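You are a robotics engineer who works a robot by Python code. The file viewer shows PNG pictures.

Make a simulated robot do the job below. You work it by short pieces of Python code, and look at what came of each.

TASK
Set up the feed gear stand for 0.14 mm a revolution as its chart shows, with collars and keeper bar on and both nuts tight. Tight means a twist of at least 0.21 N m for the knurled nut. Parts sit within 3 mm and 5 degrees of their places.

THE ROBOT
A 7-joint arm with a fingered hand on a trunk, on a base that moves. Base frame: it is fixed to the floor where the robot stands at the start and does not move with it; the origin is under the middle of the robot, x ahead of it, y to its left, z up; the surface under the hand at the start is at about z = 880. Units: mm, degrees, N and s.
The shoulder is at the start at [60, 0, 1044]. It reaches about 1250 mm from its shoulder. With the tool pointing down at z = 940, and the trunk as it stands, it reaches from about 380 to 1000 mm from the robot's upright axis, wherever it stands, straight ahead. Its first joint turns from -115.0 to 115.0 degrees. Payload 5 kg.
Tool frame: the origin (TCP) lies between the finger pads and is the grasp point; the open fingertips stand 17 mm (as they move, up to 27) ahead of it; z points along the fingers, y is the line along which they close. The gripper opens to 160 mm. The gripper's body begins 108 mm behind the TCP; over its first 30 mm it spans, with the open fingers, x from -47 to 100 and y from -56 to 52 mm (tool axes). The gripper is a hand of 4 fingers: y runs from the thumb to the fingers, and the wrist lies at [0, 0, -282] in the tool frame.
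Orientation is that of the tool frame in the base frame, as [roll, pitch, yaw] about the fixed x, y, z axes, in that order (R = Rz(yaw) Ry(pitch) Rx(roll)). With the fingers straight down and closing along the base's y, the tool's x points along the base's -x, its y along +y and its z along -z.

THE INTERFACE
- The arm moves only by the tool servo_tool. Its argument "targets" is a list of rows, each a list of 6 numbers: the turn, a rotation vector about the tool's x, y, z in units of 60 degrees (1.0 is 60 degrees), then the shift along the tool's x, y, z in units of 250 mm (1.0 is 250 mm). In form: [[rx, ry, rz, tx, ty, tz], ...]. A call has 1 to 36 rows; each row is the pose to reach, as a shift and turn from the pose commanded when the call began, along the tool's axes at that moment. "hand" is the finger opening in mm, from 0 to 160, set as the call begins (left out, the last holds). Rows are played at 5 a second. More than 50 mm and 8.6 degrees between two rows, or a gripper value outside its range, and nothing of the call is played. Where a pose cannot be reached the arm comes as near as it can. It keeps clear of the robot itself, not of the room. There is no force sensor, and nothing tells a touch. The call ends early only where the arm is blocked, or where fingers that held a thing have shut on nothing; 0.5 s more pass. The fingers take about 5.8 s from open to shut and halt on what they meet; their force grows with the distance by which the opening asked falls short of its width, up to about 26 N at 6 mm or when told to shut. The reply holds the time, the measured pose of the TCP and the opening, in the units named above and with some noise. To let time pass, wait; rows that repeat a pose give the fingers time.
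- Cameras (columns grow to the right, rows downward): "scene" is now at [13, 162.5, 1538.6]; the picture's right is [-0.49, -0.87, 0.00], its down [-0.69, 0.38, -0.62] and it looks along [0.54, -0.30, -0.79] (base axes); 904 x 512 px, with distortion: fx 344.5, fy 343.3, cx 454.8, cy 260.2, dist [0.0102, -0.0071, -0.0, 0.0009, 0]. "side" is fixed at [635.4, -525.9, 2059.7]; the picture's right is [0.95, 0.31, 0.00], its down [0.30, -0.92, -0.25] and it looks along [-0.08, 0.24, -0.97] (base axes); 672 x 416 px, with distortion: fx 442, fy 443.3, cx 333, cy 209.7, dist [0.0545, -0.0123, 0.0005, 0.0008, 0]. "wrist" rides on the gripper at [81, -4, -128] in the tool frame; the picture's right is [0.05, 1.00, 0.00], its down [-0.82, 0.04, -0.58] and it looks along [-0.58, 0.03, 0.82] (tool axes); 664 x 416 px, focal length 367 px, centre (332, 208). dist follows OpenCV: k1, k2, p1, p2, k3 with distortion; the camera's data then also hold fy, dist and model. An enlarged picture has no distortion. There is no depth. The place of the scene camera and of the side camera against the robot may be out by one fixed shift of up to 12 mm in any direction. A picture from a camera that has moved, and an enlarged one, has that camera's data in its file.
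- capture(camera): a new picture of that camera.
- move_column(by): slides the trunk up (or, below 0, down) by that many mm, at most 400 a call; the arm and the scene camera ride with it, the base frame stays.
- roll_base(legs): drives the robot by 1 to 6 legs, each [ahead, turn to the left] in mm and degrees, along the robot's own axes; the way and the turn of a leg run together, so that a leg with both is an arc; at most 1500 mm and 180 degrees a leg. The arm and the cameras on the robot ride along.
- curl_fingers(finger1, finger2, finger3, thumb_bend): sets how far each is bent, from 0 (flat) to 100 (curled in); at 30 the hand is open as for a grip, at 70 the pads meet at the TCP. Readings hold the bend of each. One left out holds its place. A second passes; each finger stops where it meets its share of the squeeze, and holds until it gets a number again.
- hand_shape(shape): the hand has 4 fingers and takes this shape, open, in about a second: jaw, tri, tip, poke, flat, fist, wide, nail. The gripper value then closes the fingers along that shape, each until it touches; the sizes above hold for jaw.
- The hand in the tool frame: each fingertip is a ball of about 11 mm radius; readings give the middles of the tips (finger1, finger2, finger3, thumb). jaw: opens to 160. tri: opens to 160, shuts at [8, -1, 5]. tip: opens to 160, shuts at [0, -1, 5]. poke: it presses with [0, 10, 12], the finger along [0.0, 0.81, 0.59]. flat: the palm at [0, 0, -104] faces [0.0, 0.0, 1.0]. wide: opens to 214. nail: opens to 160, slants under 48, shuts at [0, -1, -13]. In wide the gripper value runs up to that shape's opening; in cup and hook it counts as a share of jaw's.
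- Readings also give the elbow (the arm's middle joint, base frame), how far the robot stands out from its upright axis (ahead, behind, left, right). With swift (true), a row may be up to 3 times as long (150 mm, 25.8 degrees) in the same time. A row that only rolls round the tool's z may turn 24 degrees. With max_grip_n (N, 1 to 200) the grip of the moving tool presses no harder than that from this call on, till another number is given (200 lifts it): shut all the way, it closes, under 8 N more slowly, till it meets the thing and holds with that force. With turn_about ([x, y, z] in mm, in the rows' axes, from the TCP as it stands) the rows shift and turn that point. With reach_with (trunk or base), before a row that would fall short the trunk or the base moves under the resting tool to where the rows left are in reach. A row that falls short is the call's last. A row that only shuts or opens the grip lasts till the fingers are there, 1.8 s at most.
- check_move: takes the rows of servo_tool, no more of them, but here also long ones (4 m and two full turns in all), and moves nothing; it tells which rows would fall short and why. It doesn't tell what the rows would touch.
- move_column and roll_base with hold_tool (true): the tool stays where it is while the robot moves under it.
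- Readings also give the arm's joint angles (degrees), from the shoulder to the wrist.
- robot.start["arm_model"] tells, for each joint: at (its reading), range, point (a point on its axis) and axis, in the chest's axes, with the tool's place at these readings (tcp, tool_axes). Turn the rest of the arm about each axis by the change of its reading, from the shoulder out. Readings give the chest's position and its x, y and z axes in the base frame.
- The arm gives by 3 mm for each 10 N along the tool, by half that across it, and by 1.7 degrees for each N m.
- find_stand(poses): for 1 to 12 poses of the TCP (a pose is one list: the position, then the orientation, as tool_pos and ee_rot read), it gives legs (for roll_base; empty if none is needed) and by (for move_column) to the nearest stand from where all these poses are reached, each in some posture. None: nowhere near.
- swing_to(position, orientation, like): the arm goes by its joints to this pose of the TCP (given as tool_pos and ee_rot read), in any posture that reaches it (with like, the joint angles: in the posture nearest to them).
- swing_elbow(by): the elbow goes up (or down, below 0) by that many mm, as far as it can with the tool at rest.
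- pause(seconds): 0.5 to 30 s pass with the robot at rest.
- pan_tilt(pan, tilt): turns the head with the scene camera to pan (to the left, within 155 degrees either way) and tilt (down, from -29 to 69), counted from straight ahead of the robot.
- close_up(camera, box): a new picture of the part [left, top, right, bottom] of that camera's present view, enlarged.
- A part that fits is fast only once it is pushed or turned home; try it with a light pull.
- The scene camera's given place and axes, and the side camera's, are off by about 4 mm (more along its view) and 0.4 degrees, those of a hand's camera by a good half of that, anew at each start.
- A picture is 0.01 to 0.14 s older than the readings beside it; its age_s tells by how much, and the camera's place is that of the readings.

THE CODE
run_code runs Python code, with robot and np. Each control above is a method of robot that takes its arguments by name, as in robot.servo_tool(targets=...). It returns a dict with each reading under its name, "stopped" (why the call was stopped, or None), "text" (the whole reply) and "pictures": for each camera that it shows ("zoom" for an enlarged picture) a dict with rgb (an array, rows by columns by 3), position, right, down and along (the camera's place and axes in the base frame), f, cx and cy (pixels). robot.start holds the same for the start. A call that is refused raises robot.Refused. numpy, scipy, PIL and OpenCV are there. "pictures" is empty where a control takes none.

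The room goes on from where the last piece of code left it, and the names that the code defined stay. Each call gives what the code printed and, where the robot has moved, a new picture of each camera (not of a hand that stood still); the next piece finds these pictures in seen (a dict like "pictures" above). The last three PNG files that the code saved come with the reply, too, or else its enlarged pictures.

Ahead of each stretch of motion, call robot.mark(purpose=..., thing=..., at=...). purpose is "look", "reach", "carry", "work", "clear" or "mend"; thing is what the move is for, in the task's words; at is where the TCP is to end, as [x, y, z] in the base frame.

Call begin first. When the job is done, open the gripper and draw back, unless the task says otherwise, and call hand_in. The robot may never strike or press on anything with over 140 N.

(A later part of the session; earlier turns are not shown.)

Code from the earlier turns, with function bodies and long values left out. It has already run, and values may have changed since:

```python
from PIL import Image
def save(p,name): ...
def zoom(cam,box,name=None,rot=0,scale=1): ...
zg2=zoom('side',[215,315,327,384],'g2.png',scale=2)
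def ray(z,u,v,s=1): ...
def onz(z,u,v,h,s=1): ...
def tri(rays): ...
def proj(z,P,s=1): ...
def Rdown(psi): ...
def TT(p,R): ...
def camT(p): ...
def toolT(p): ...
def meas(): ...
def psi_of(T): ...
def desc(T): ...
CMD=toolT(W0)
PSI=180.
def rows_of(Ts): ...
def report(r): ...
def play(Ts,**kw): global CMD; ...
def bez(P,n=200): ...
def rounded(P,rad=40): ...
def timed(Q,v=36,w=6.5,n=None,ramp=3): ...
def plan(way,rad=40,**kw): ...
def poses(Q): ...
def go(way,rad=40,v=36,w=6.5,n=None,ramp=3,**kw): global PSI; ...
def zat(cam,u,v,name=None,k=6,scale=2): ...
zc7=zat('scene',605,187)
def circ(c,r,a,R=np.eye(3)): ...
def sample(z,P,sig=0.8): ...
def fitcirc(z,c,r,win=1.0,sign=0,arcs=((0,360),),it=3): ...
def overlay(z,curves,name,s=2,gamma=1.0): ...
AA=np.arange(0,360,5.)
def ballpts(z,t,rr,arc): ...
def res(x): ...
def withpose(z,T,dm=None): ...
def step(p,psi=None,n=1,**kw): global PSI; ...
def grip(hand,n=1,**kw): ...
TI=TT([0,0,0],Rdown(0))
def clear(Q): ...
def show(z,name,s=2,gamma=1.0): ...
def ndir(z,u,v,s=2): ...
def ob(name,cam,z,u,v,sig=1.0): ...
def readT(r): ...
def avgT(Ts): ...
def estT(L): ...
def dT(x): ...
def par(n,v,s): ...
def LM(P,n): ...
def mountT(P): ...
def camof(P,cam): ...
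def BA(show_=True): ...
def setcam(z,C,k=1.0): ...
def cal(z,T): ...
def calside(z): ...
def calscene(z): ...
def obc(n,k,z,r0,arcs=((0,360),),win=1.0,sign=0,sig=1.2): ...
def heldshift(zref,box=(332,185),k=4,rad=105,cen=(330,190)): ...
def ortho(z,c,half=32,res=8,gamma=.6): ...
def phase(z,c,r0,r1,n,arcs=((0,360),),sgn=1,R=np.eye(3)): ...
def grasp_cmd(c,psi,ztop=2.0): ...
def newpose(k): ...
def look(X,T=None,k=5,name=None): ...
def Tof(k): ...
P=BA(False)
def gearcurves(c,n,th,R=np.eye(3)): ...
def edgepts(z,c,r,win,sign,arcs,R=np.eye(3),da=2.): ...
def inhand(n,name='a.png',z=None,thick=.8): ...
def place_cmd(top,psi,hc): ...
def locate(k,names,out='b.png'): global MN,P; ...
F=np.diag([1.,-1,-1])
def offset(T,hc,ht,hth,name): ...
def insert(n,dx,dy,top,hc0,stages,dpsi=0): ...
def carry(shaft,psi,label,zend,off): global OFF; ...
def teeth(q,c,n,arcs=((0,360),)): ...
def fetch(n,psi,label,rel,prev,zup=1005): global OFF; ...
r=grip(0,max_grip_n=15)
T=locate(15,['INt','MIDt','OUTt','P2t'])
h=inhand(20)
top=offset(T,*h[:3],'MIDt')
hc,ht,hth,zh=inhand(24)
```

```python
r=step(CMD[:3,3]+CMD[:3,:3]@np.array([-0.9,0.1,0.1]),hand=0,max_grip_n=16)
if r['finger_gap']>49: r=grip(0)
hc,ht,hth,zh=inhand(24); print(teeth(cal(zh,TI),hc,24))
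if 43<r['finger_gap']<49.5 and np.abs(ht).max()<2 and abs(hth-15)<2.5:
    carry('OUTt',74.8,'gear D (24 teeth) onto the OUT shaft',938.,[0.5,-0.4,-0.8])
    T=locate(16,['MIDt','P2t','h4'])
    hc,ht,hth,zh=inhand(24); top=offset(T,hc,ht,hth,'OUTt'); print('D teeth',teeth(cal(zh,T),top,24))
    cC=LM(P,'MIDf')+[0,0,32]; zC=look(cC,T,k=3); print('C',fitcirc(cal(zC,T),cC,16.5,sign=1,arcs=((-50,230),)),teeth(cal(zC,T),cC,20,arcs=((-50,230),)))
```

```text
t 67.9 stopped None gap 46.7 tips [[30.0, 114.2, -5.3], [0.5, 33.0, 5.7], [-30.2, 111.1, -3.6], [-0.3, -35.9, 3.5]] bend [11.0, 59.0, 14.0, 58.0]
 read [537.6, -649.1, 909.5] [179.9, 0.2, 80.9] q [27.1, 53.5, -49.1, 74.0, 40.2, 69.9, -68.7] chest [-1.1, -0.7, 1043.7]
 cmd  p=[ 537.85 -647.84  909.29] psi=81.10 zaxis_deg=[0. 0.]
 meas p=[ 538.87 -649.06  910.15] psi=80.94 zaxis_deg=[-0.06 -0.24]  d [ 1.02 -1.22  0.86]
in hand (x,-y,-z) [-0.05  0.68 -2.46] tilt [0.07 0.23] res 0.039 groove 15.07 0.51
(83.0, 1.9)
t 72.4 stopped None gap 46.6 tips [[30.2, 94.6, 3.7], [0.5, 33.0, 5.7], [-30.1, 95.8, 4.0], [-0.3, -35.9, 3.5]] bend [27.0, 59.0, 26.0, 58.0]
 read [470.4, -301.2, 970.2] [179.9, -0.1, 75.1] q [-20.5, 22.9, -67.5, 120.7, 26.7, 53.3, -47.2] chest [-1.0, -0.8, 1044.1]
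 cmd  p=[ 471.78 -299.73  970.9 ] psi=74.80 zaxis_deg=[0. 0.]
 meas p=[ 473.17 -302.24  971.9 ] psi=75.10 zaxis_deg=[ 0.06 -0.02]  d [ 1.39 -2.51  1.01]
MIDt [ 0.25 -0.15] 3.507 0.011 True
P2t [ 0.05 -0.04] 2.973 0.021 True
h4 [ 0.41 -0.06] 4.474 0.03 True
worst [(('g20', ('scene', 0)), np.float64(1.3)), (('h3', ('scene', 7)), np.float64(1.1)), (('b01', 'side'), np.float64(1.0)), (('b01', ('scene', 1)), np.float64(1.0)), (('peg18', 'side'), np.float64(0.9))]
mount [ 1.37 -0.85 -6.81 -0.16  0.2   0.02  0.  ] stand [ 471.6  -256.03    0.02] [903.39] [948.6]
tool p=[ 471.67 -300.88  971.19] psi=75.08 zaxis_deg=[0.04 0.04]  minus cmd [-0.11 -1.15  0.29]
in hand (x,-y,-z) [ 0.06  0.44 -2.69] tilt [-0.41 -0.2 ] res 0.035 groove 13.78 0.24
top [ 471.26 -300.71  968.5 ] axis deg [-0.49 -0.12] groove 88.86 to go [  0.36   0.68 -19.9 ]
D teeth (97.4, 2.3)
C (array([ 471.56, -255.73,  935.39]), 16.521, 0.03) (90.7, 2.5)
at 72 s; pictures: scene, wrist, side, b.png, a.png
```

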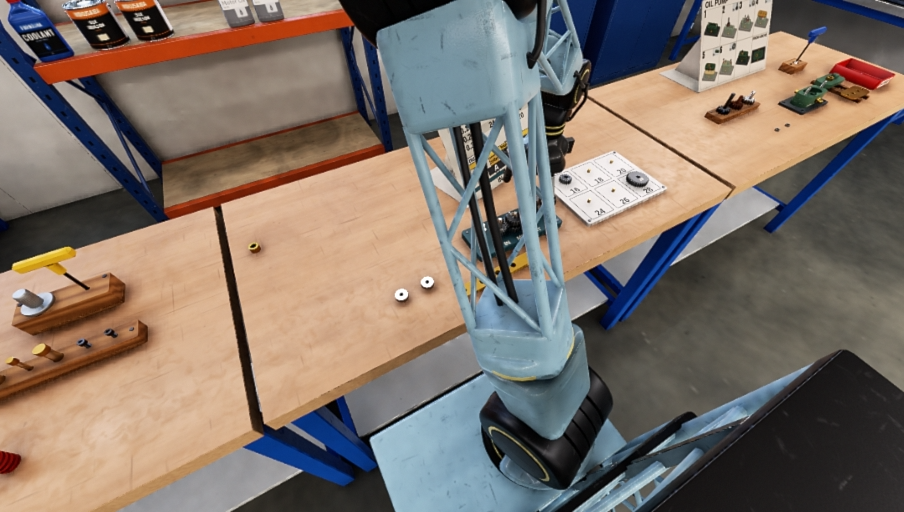

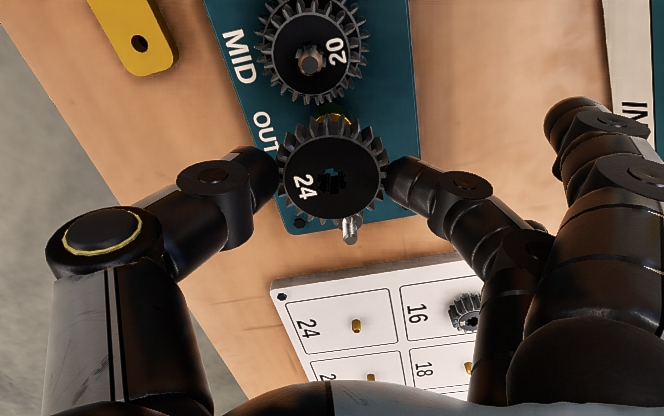

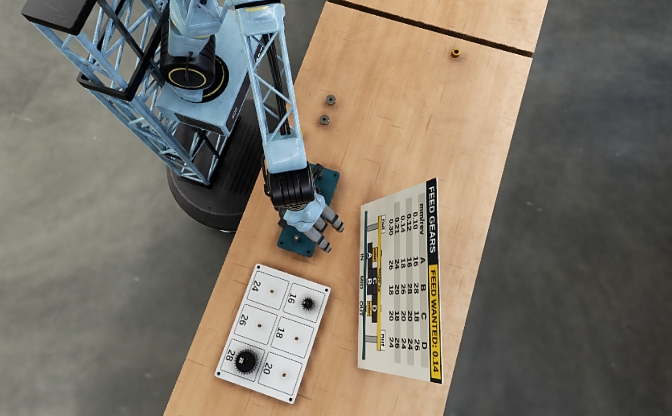

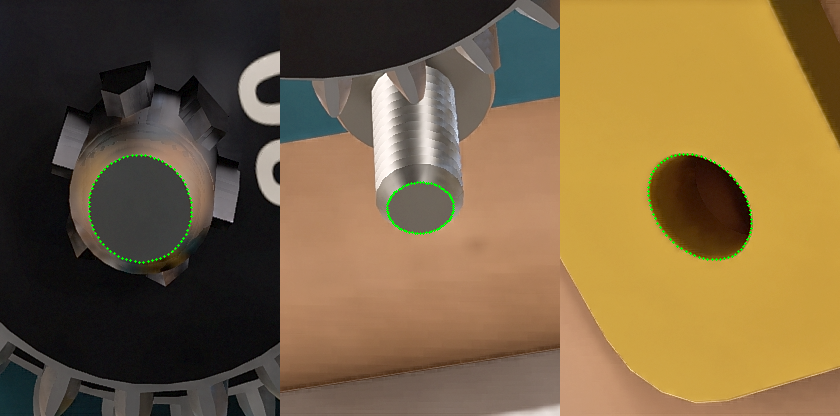

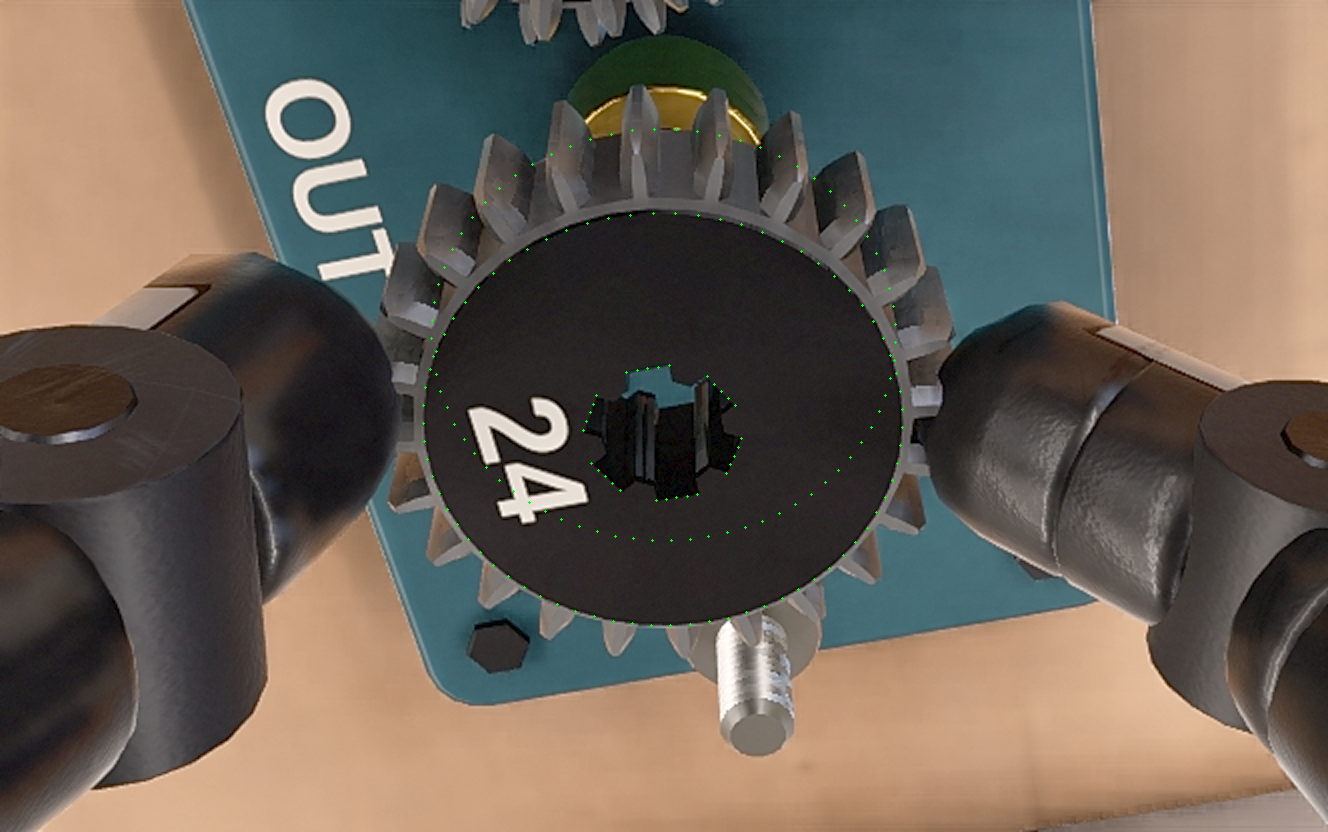

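```python
ok=insert(24,.15,.5,top,hc,[(935.4,4)],dpsi=-.1)
T=locate(17,['MIDt','OUTt','P2t','h4'])
h=inhand(24); top=offset(T,*h[:3],'OUTt'); print(teeth(cal(h[3],T),top,24))
print([ (n,LM(P,n)) for n in ('colB','nut1','nut2','h0','h1','h2','h3','h4')])
```

```text
t 74.5 stopped None gap 46.6 tips [[30.2, 94.6, 3.7], [0.5, 33.0, 5.7], [-30.1, 95.8, 4.0], [-0.3, -35.9, 3.5]] bend [27.0, 59.0, 26.0, 58.0]
 read [473.2, -300.3, 938.1] [-180.0, 0.1, 74.6] q [-17.1, 25.2, -63.7, 122.3, 30.0, 50.0, -49.3] chest [-1.0, -0.7, 1044.1]
 cmd  p=[ 471.93 -299.23  937.8 ] psi=74.70 zaxis_deg=[0. 0.]
 meas p=[ 473.21 -300.58  938.08] psi=74.56 zaxis_deg=[ 0.15 -0.02]  d [ 1.29 -1.35  0.28]
in hand (x,-y,-z) [ 0.05  0.47 -2.6 ] tilt [-0.37  0.43] res 0.028 groove -26.06 0.01
dz 0.1958747071240623 moved in hand [-0.01  0.04  0.09]
MIDt [ 0.54 -0.01] 3.505 0.01 True
OUTt [0.55 0.07] 3.508 0.011 True
P2t [0.58 0.18] 2.966 0.025 True
h4 [ 0.7  -0.23] 4.487 0.035 True
worst [(('g20', ('scene', 0)), np.float64(1.3)), (('h3', ('scene', 7)), np.float64(1.1)), (('b01', 'side'), np.float64(1.0)), (('b01', ('scene', 1)), np.float64(1.0)), (('peg18', 'side'), np.float64(0.9))]
mount [ 1.32 -0.84 -6.78 -0.16  0.21  0.02  0.  ] stand [ 471.64 -256.08    0.02] [903.32] [948.53]
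tool p=[ 472.32 -299.92  938.28] psi=74.59 zaxis_deg=[0.04 0.01]  minus cmd [ 0.39 -0.69  0.48]
in hand (x,-y,-z) [-0.02  0.48 -2.68] tilt [-0.4   0.47] res 0.03 groove 27.07 0.01
top [ 471.86 -299.81  935.6 ] axis deg [-0.3   0.56] groove 101.66 to go [-0.2  -0.28 12.94]
(96.9, 2.4)
[('colB', array([729.44, 336.34, 896.  ])), ('nut1', array([426.14,   9.48, 894.93])), ('nut2', array([423.56,  74.12, 894.93])), ('h0', array([367.74, -55.47, 889.71])), ('h1', array([ 370.27, -103.41,  889.71])), ('h2', array([ 372.7 , -147.47,  889.71])), ('h3', array([ 374.77, -191.26,  889.71])), ('h4', array([ 377.21, -239.19,  889.71]))]
at 75 s; pictures: scene, wrist, side, b.png, a.png
```

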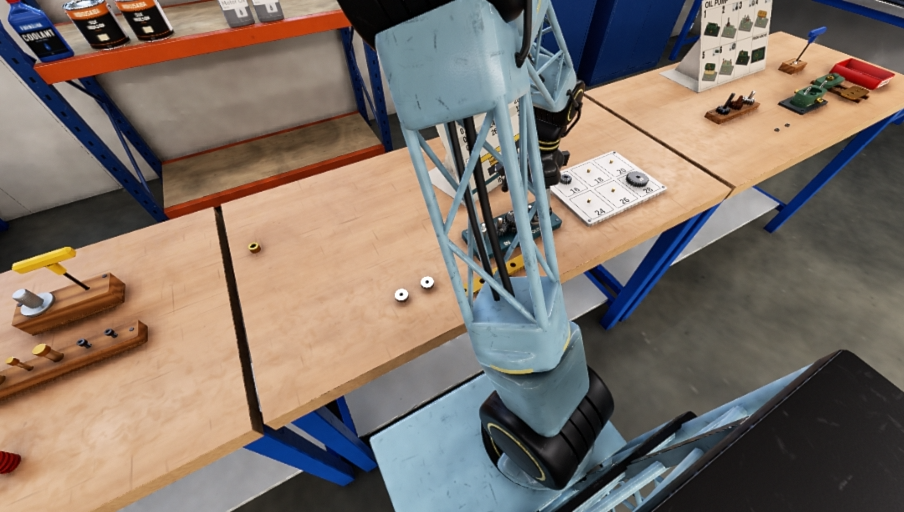

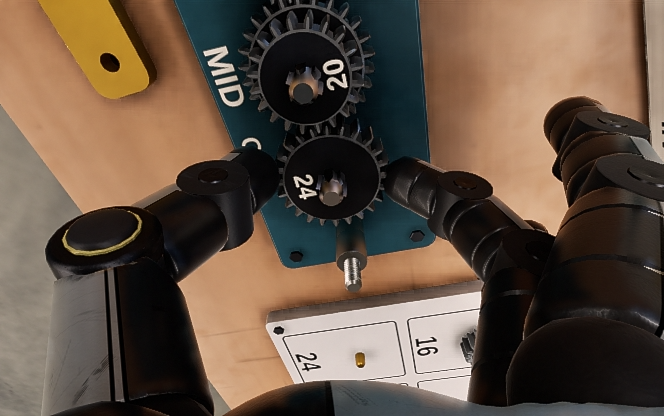

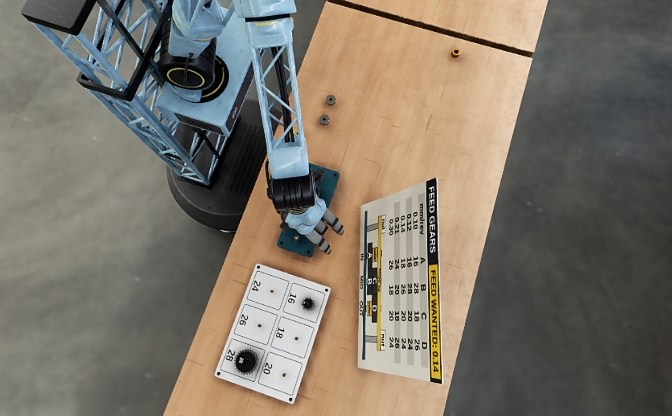

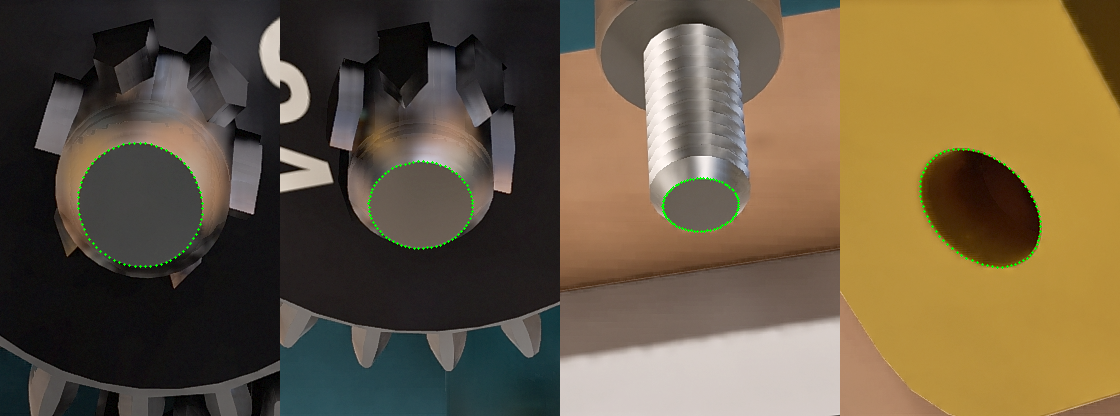

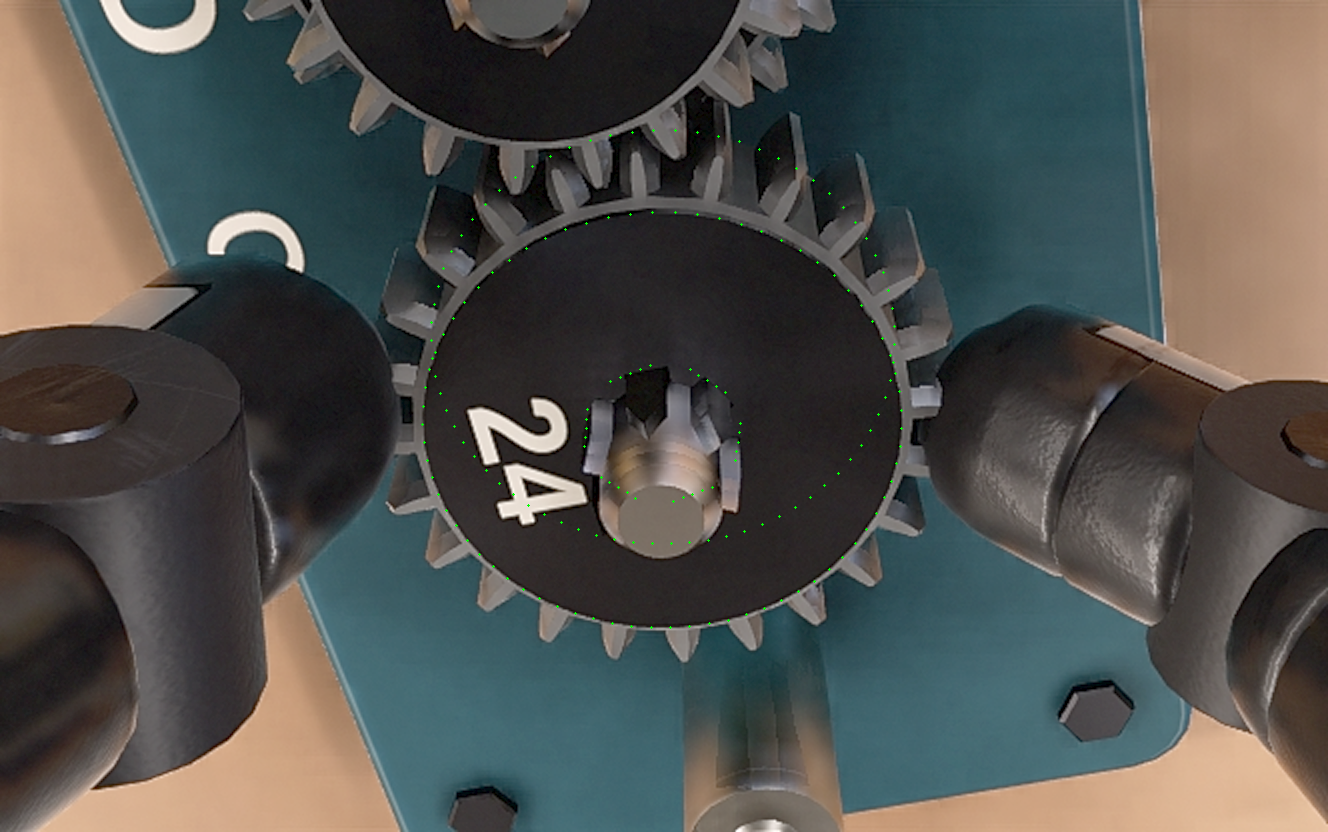

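```python
p0=CMD[:3,3].copy(); OFF=np.array([.6,-.5,0.]); psi=110.; g=grasp_cmd(LM(P,'colB'),psi,2.4)
way=[[p0[0],p0[1],1010,PSI],[480,-70,1010,88],[g[0],g[1],985,psi],[*g,psi]]
kw=dict(rad=[35,110,50],v=36,ramp=4)
Q=plan(way,**kw); c=robot.check_move(targets=rows_of(poses(Q)))['text']; print(len(Q),clear(Q),c)
assert c.startswith('every') and clear(Q)>25
robot.mark(purpose='clear',thing='gear D on the OUT shaft',at=[float(p0[0]),float(p0[1]),985.]); grip(59)
zrelD=zat('wrist',332,178,k=2.2)
robot.mark(purpose='reach',thing='collar for the IN shaft',at=[float(x) for x in g])
go(way,**kw)
def collar_inhand(name='a.png'):
    z=zat('wrist',332,185,k=4); q=cal(z,TI); out=[]
    c,rr,e=fitcirc(q,[0,.5,-2.3],11.3,win=1.6,sign=-1,it=4,arcs=((-60,60),(120,240)))
    c2=q['position']+(c-q['position'])*11.27/rr; print('collar',c,rr,e,'->',c2)
    overlay(q,[circ(c2,11.27+0*AA,AA),circ(c2-[0,0,15.5],11.8+0*AA,AA)],name,gamma=.7); return c2,z
hc,zh=collar_inhand(); zs=zat('side',308,208,'c.png')
```

```text
27 34.11989919456773 every row is in reach
fingertips at the last pose, as now bent (base frame): [[808.0, 396.0, 894.0], [760.0, 347.0, 892.0], [829.0, 340.0, 894.0], [696.0, 323.0, 894.0]]
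t 76.0 stopped None gap 59.8 tips [[29.5, 122.6, -11.7], [-0.1, 40.2, 6.1], [-30.0, 123.2, -13.6], [0.1, -42.0, 4.2]] bend [3.0, 55.0, 3.0, 55.0]
 read [473.4, -300.3, 937.6] [179.9, 0.0, 74.6] q [-17.0, 25.2, -63.6, 122.4, 30.1, 49.9, -49.3] chest [-0.9, -0.7, 1044.1]
 cmd  p=[ 471.93 -299.23  937.8 ] psi=74.70 zaxis_deg=[0. 0.]
 meas p=[ 473.29 -300.57  937.56] psi=74.54 zaxis_deg=[ 0.19 -0.01]  d [ 1.36 -1.34 -0.24]
t 82.3 stopped None gap 59.8 tips [[30.1, 121.6, -12.6], [-0.1, 40.2, 6.1], [-30.7, 121.7, -12.7], [0.1, -42.0, 4.2]] bend [3.0, 55.0, 3.0, 55.0]
 read [729.1, 335.7, 899.3] [179.8, 0.2, 109.9] q [-27.0, 38.5, -0.6, 86.3, 0.3, 55.0, 6.5] chest [-0.9, -0.5, 1044.2]
 cmd  p=[729.21 336.97 898.4 ] psi=110.00 zaxis_deg=[0. 0.]
 meas p=[730.48 335.23 897.99] psi=109.96 zaxis_deg=[ 0.3  -0.09]  d [ 1.27 -1.74 -0.42]
collar [ 1.23 -0.63 -2.3 ] 11.494 0.037 -> [ 2.81 -0.52  0.37]
at 82 s; pictures: scene, wrist, side, a.png, c.png
```

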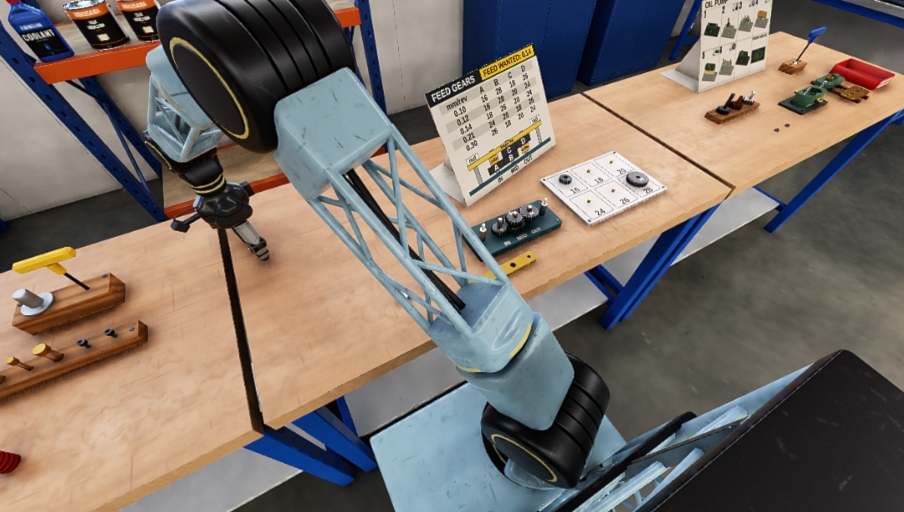

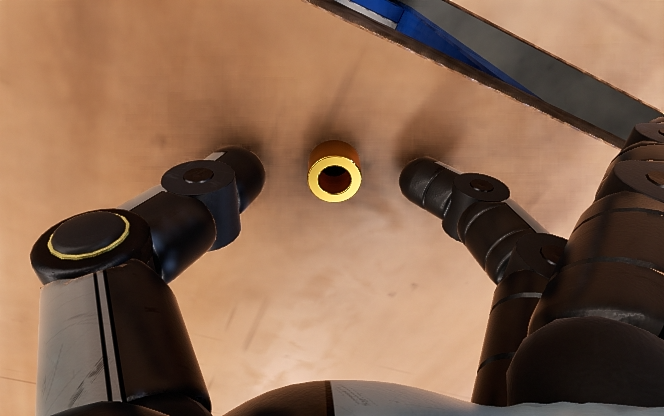

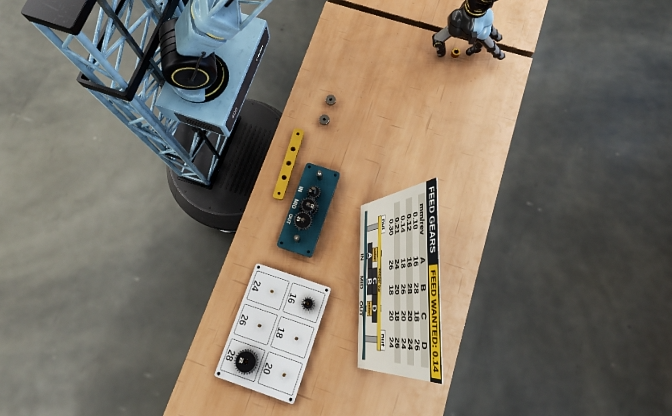

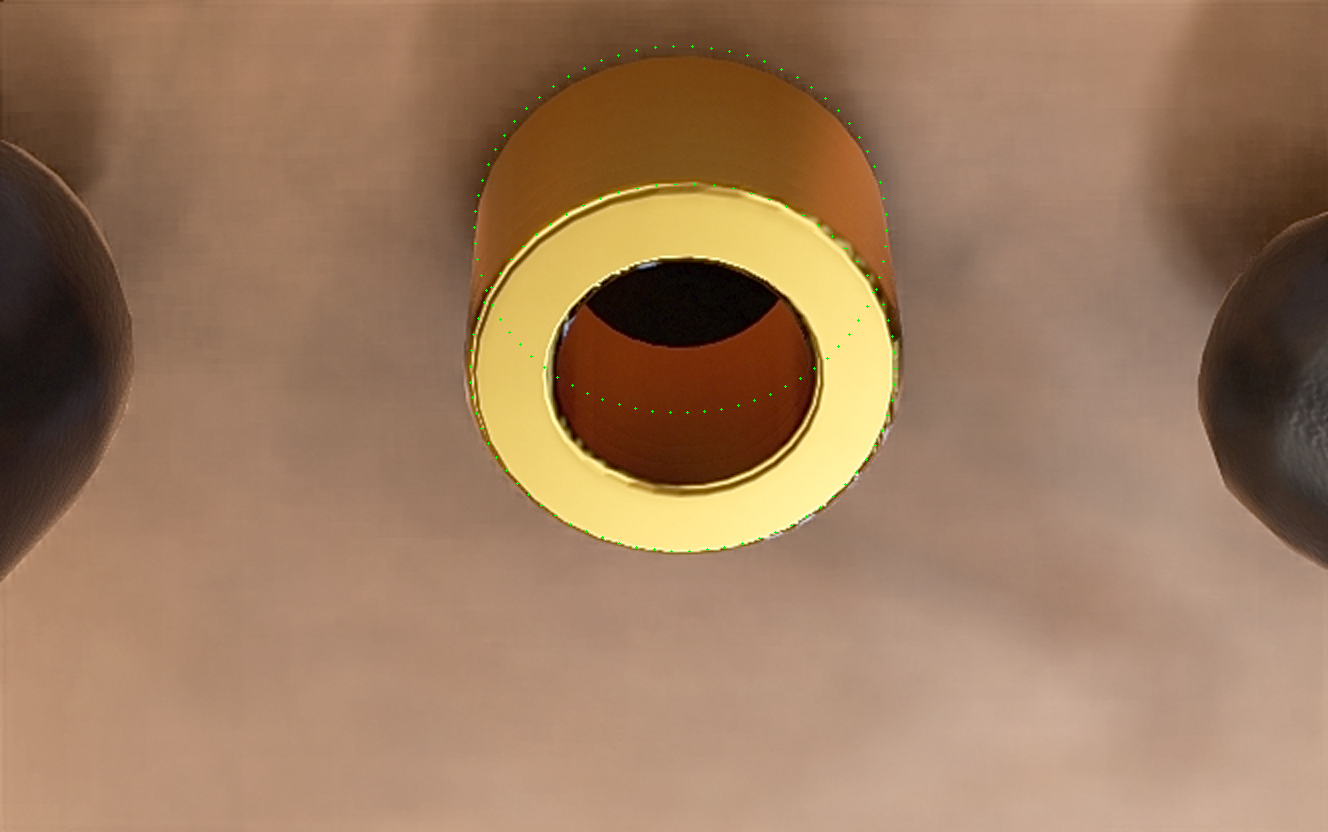

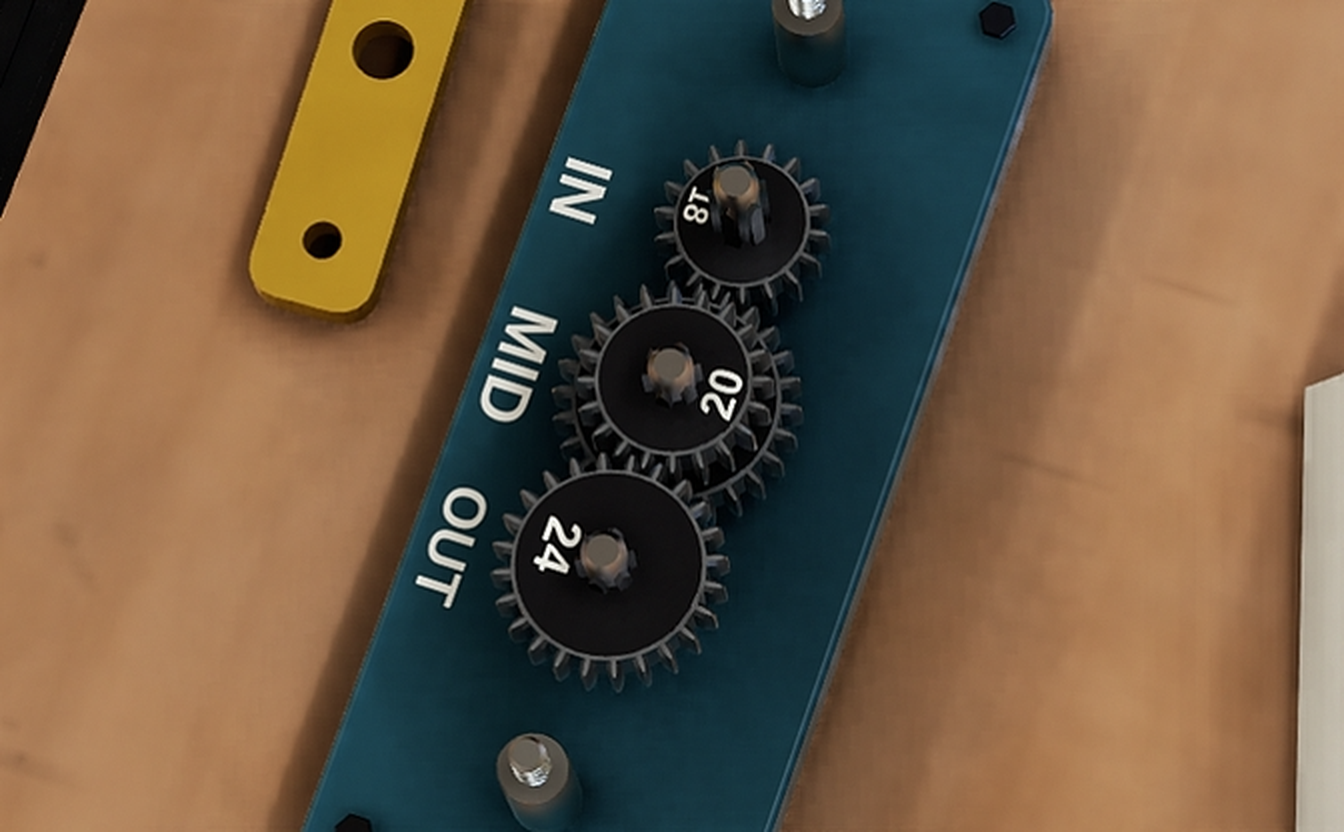

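```python
r=step(CMD[:3,3]+CMD[:3,:3]@np.array([1.2,1.0,0.]),hand=0,max_grip_n=12)
if r['finger_gap']>23: r=grip(0)
hc,zh=collar_inhand('c.png'); zh0=zh
if 17<r['finger_gap']<23:
    OFF=np.array([.3,-.4,-.4]); g=place_cmd(LM(P,'INt')+[0,0,19],90,[.2,.5,-2.2]); p0=CMD[:3,3].copy()
    way=[[p0[0],p0[1],985,PSI],[490,-50,1008,93],[g[0],g[1],1005,90],[*g,90]]; kw=dict(rad=[60,80,32],v=34,ramp=4)
    Q=plan(way,**kw); print(len(Q),clear(Q))
    robot.mark(purpose='carry',thing='collar onto the IN shaft',at=[float(g[0]),float(g[1]),937.5])
    go(way,**kw)
    T=locate(18,['P1t','MIDt','OUTt','P2t','h3'])
    hc,zh=collar_inhand()
```

```text
t 83.0 stopped None gap 49.1 tips [[30.5, 120.4, -10.9], [0.9, 34.1, 6.4], [-30.1, 120.3, -11.5], [-0.1, -36.8, 3.8]] bend [4.0, 58.0, 4.0, 58.0]
 read [730.2, 337.6, 898.1] [179.8, 0.2, 109.9] q [-27.1, 38.7, -0.6, 85.9, 0.3, 55.2, 6.6] chest [-0.9, -0.5, 1044.2]
 cmd  p=[729.74 338.44 898.4 ] psi=110.00 zaxis_deg=[0. 0.]
 meas p=[730.45 338.99 899.15] psi=109.93 zaxis_deg=[ 0.22 -0.1 ]  d [0.71 0.55 0.75]
t 84.2 stopped None gap 24.3 tips [[30.5, 120.4, -10.9], [0.0, 21.6, 6.3], [-30.1, 120.3, -11.5], [-0.1, -23.8, 4.2]] bend [4.0, 65.0, 4.0, 64.0]
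 read [730.1, 337.5, 898.3] [179.9, 0.2, 109.9] q [-27.1, 38.7, -0.6, 85.9, 0.3, 55.3, 6.6] chest [-1.0, -0.5, 1044.2]
 cmd  p=[729.74 338.44 898.4 ] psi=110.00 zaxis_deg=[0. 0.]
 meas p=[730.42 338.89 899.25] psi=109.92 zaxis_deg=[ 0.2 -0.1]  d [0.68 0.44 0.84]
collar [-0.17  0.44 -2.3 ] 11.475 0.045 -> [1.31 0.52 0.15]
at 84 s; pictures: scene, wrist, side, c.png
```

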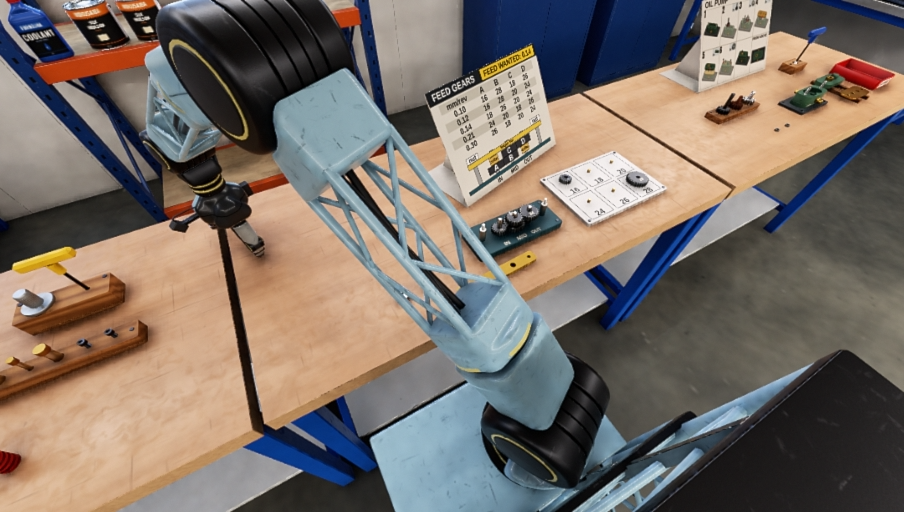

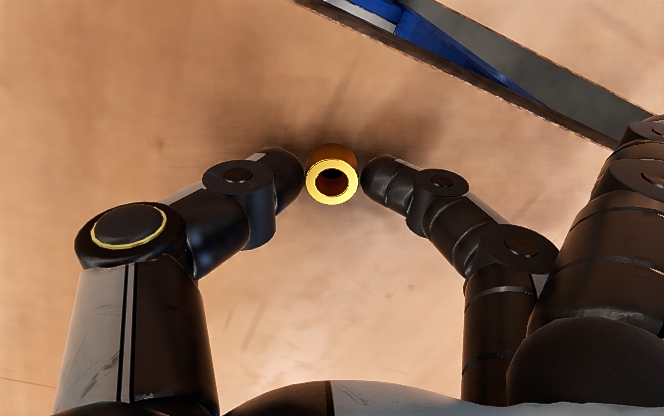

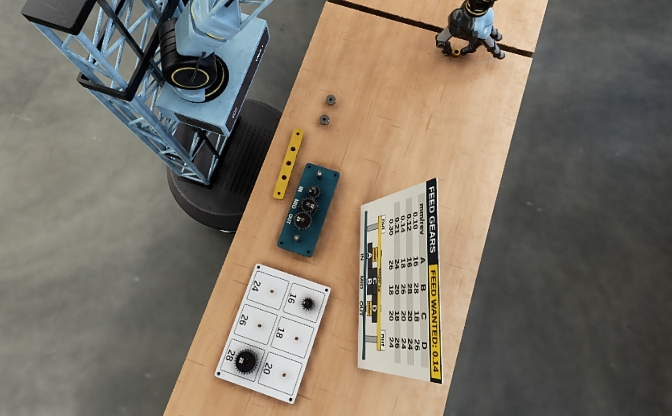

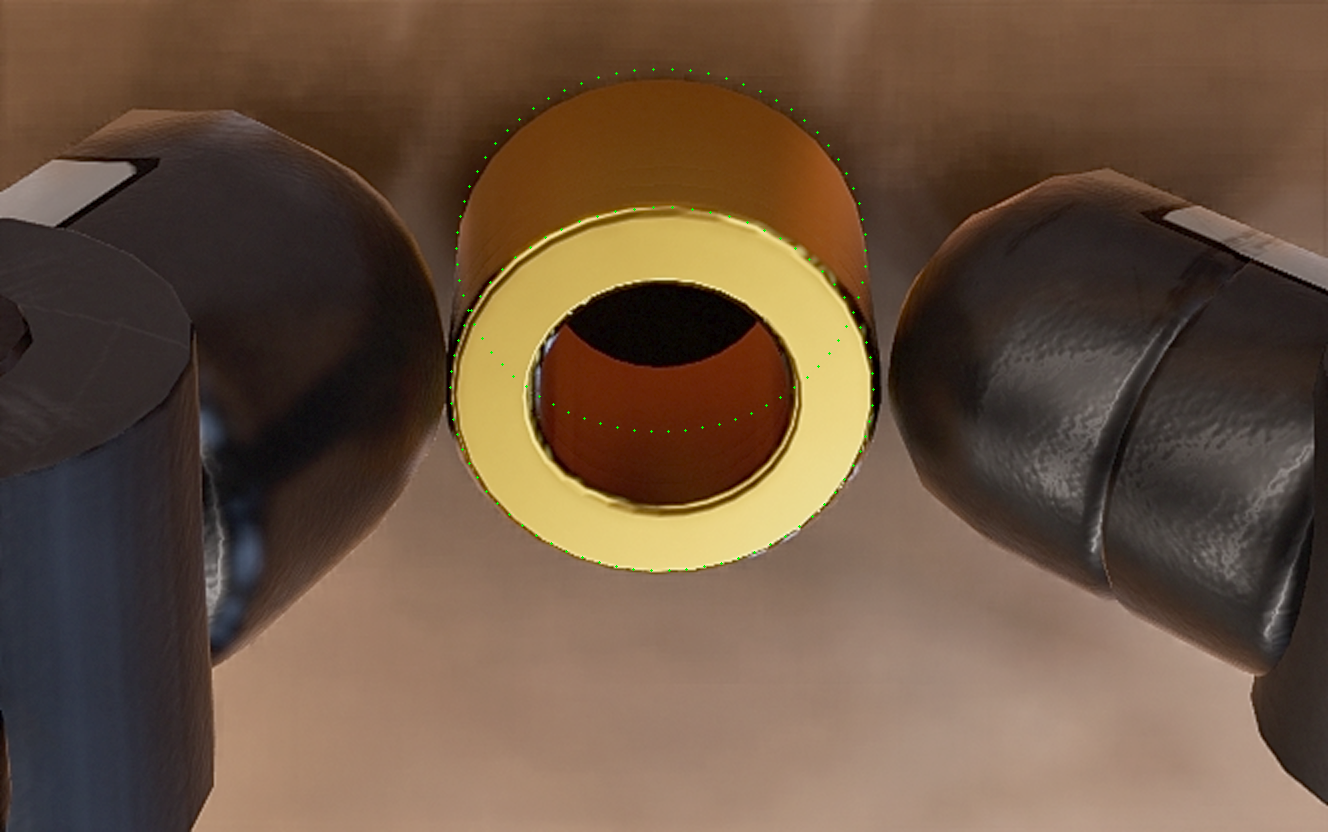

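```python
r=grip(0,n=2)
hc,zh=collar_inhand('c.png'); zh0=zh
if 17<r['finger_gap']<23:
    OFF=np.array([.3,-.4,-.4]); g=place_cmd(LM(P,'INt')+[0,0,19],90,[0,.5,-2.2]); p0=CMD[:3,3].copy()
    way=[[p0[0],p0[1],985,PSI],[490,-50,1008,93],[g[0],g[1],1005,90],[*g,90]]; kw=dict(rad=[60,80,32],v=34,ramp=4)
    Q=plan(way,**kw); print(len(Q),clear(Q))
    robot.mark(purpose='carry',thing='collar onto the IN shaft',at=[float(g[0]),float(g[1]),937.5])
    go(way,**kw)
    T=locate(18,['P1t','MIDt','OUTt','P2t','h3'])
    hc,zh=collar_inhand()
```

```text
t 85.1 stopped None gap 22.3 tips [[30.4, 108.9, -1.8], [0.4, 18.6, 5.4], [-29.4, 110.6, -3.4], [0.3, -23.4, 3.3]] bend [15.0, 66.0, 13.0, 64.0]
 read [730.2, 337.5, 897.9] [179.8, 0.2, 109.9] q [-27.1, 38.7, -0.6, 85.9, 0.3, 55.2, 6.6] chest [-0.9, -0.5, 1044.2]
 cmd  p=[729.74 338.44 898.4 ] psi=110.00 zaxis_deg=[0. 0.]
 meas p=[730.44 338.89 898.85] psi=109.92 zaxis_deg=[ 0.21 -0.1 ]  d [0.7  0.44 0.45]
collar [-0.81  0.42 -2.3 ] 11.507 0.055 -> [0.9  0.51 0.52]
24 33.92153712341385
t 90.3 stopped None gap 22.3 tips [[30.2, 94.6, 4.2], [0.4, 18.6, 5.4], [-29.8, 95.1, 5.1], [0.3, -23.4, 3.3]] bend [27.0, 66.0, 27.0, 64.0]
 read [473.5, -210.7, 969.8] [-179.9, -0.2, 90.3] q [6.2, 7.0, -22.2, 126.6, 3.6, 47.2, -31.0] chest [-0.9, -0.8, 1044.2]
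 cmd  p=[ 471.82 -211.68  970.13] psi=90.00 zaxis_deg=[0. 0.]
 meas p=[ 474.64 -211.15  971.35] psi=90.37 zaxis_deg=[-0.03 -0.04]  d [2.82 0.53 1.22]
P1t [ 0.61 -0.34] 2.991 0.019 True
MIDt [ 0.54 -0.63] 3.519 0.02 True
OUTt [ 0.51 -0.82] 3.523 0.021 True
P2t [ 0.45 -1.06] 2.975 0.038 True
h3 [ 0.72 -0.31] 7.169 0.03 True
worst [(('g20', ('scene', 0)), np.float64(1.3)), (('h3', ('scene', 7)), np.float64(1.0)), (('b01', ('scene', 1)), np.float64(1.0)), (('b01', 'side'), np.float64(1.0)), (('peg18', 'side'), np.float64(0.9))]
mount [ 1.3  -0.83 -6.8  -0.15  0.22  0.02  0.  ] stand [ 471.68 -256.1     0.02] [903.36] [948.58]
tool p=[ 472.83 -210.94  970.13] psi=90.27 zaxis_deg=[-0.14  0.13]  minus cmd [ 1.    0.74 -0.01]
collar [-0.92  0.51 -2.3 ] 11.632 0.06 -> [1.67 0.64 1.97]
at 90 s; pictures: scene, wrist, side, c.png, b.png, a.png
```

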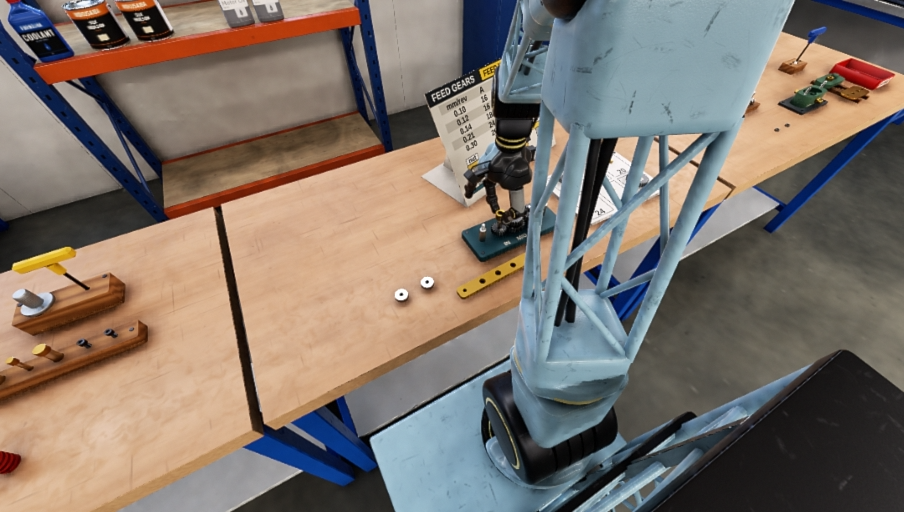

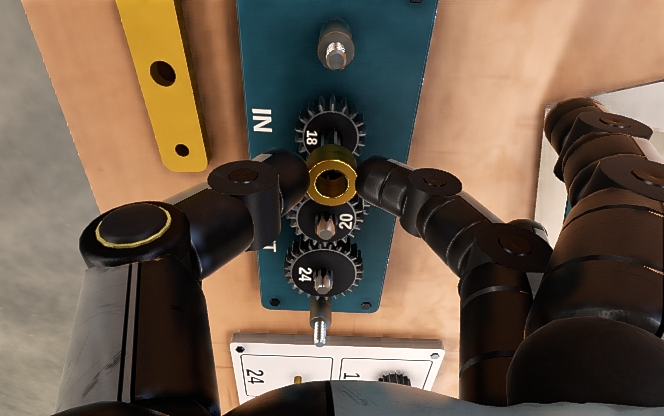

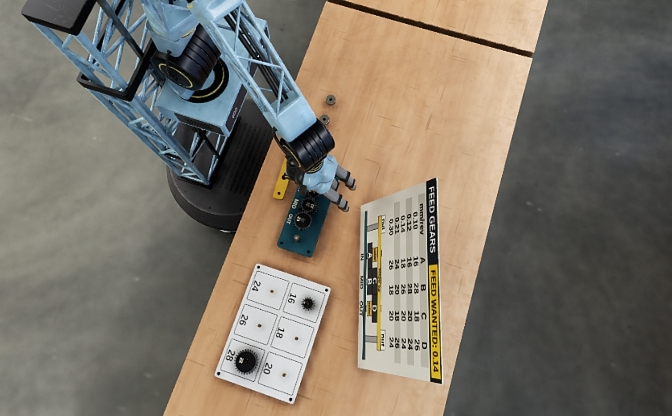

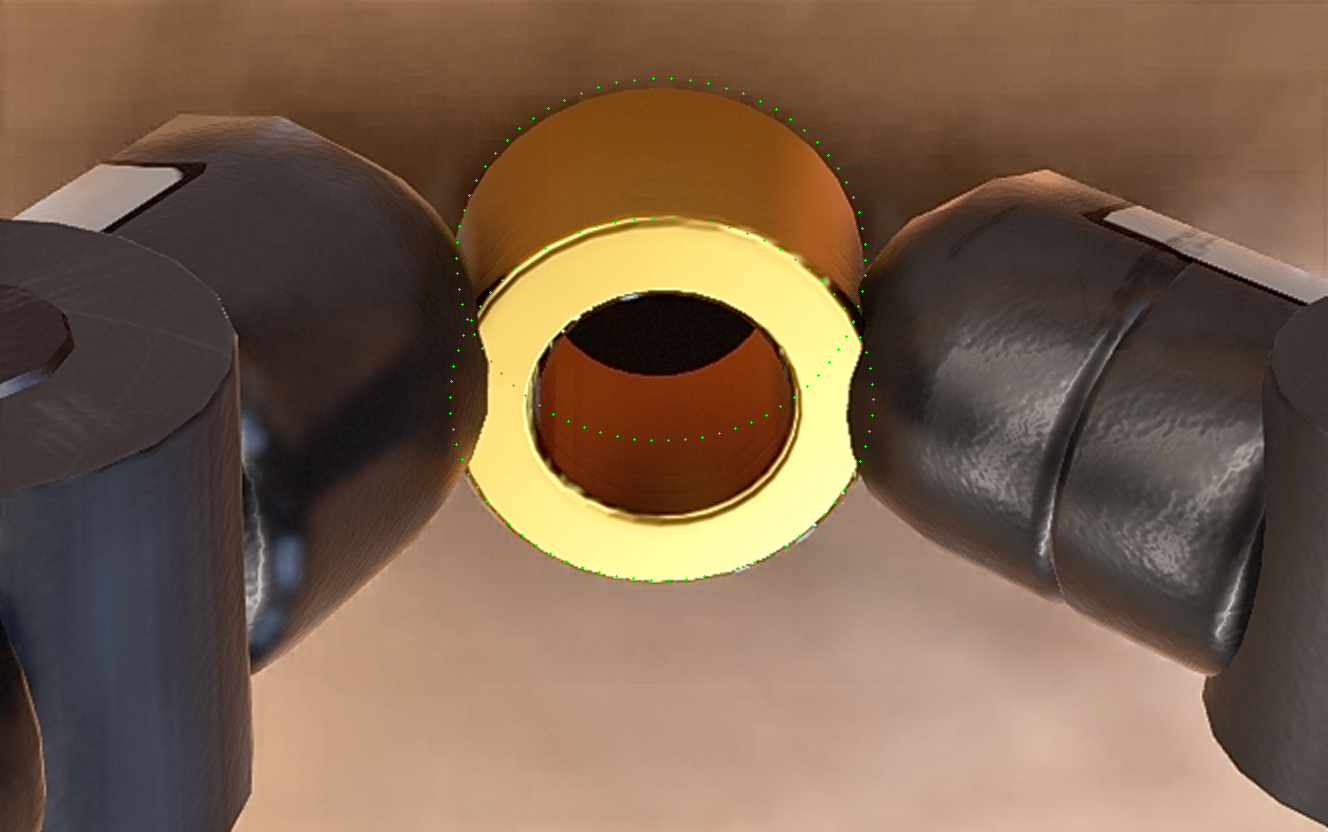

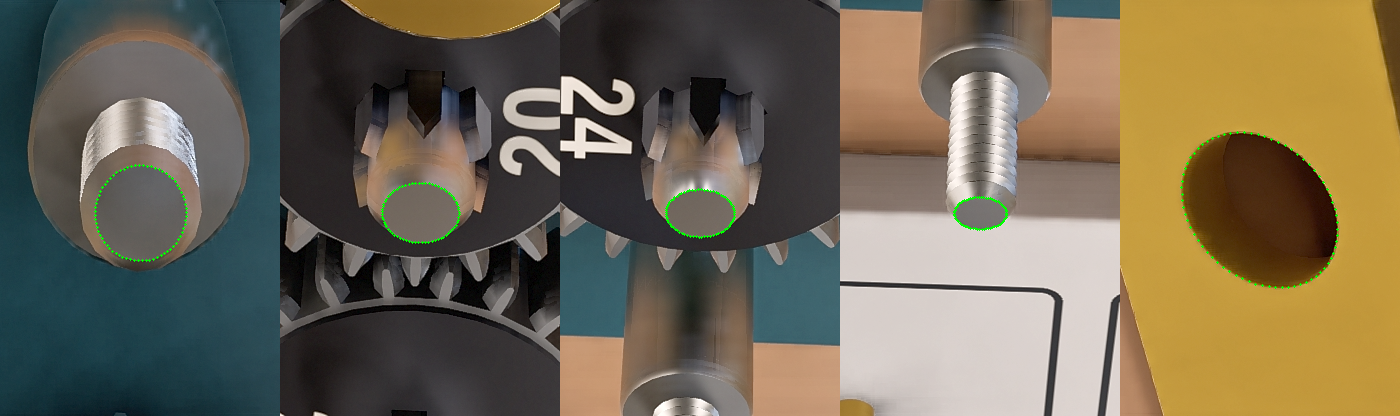

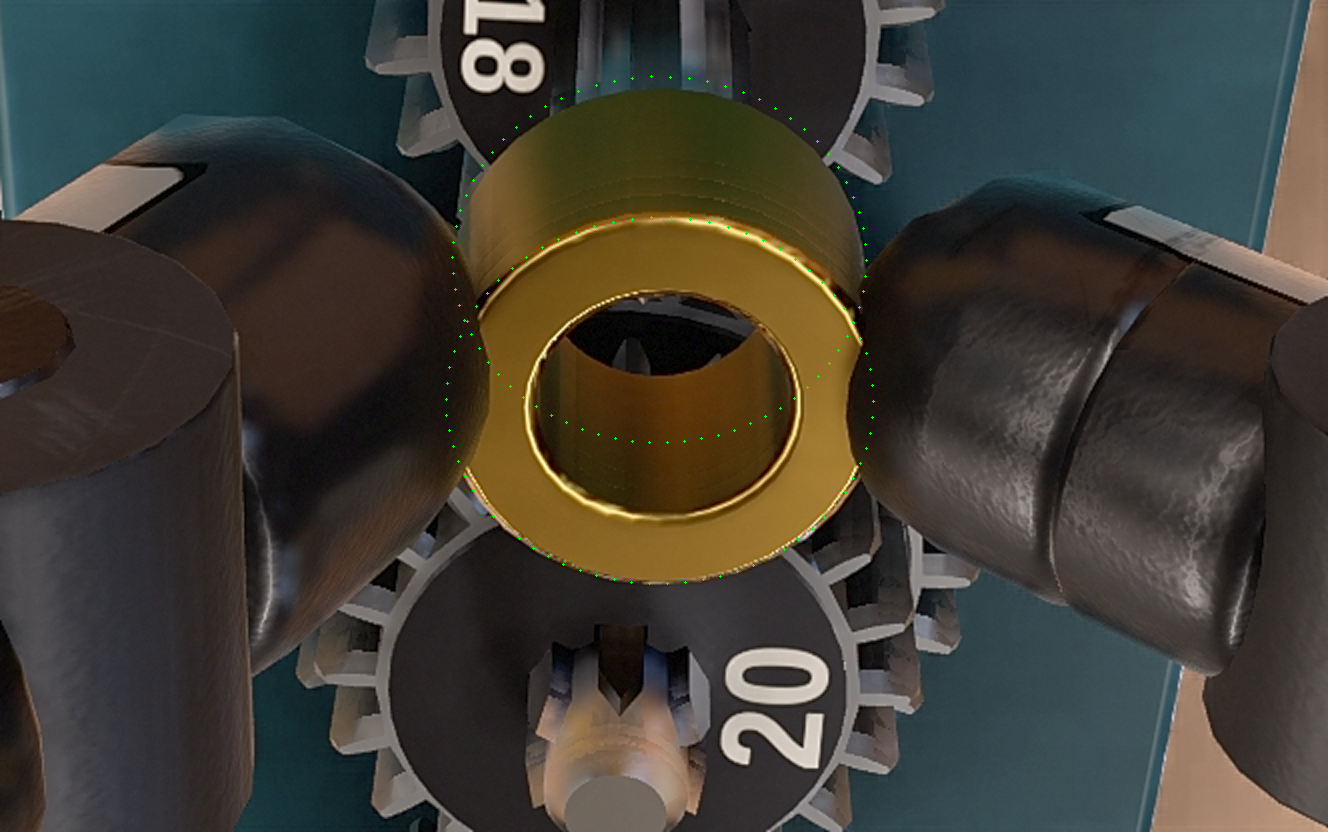

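```python
zc=zat('scene',505,210); qs=calscene(zc); q=cal(zh,T)
c,rr,e=fitcirc(q,T[:3,3]+T[:3,:3]@F@np.array([-.85,.45,-2.2]),7.5,win=.6,sign=-1); print(c,rr,e)
cs,rs,e=fitcirc(qs,c,11.4,win=1.2,sign=-1,arcs=((-70,-25),(25,160))); print(cs,rs,e)
print('ref',fitcirc(qs,LM(P,'P1s'),7.6,win=.8,sign=-1,arcs=((20,250),))[0]-LM(P,'P1s'))
top,e=tri([(q['position'],(c-q['position'])/np.linalg.norm(c-q['position'])),(qs['position'],(cs-qs['position'])/np.linalg.norm(cs-qs['position']))]); print(top,e,LM(P,'INt')-top,LM(P,'INt')-c)
overlay(qs,[circ(c,11.4+0*AA,AA),circ(c,7.3+0*AA[::2],AA[::2]),circ(LM(P,'P1s'),7.6+0*AA[::2],AA[::2])],'a.png',s=4)
Image.open('a.png').crop((1100,850,2200,1650)).save('a.png')
```

```text
[ 472.48 -211.73  967.92] 7.445 0.069
[ 472.47 -211.87  967.92] 11.213 0.168
ref [-0.14  0.    0.  ]
[ 472.48 -211.83  967.88] [0.06, 0.06] [ -0.82  -0.28 -19.3 ] [ -0.82  -0.37 -19.35]
at 90 s; pictures: a.png
```

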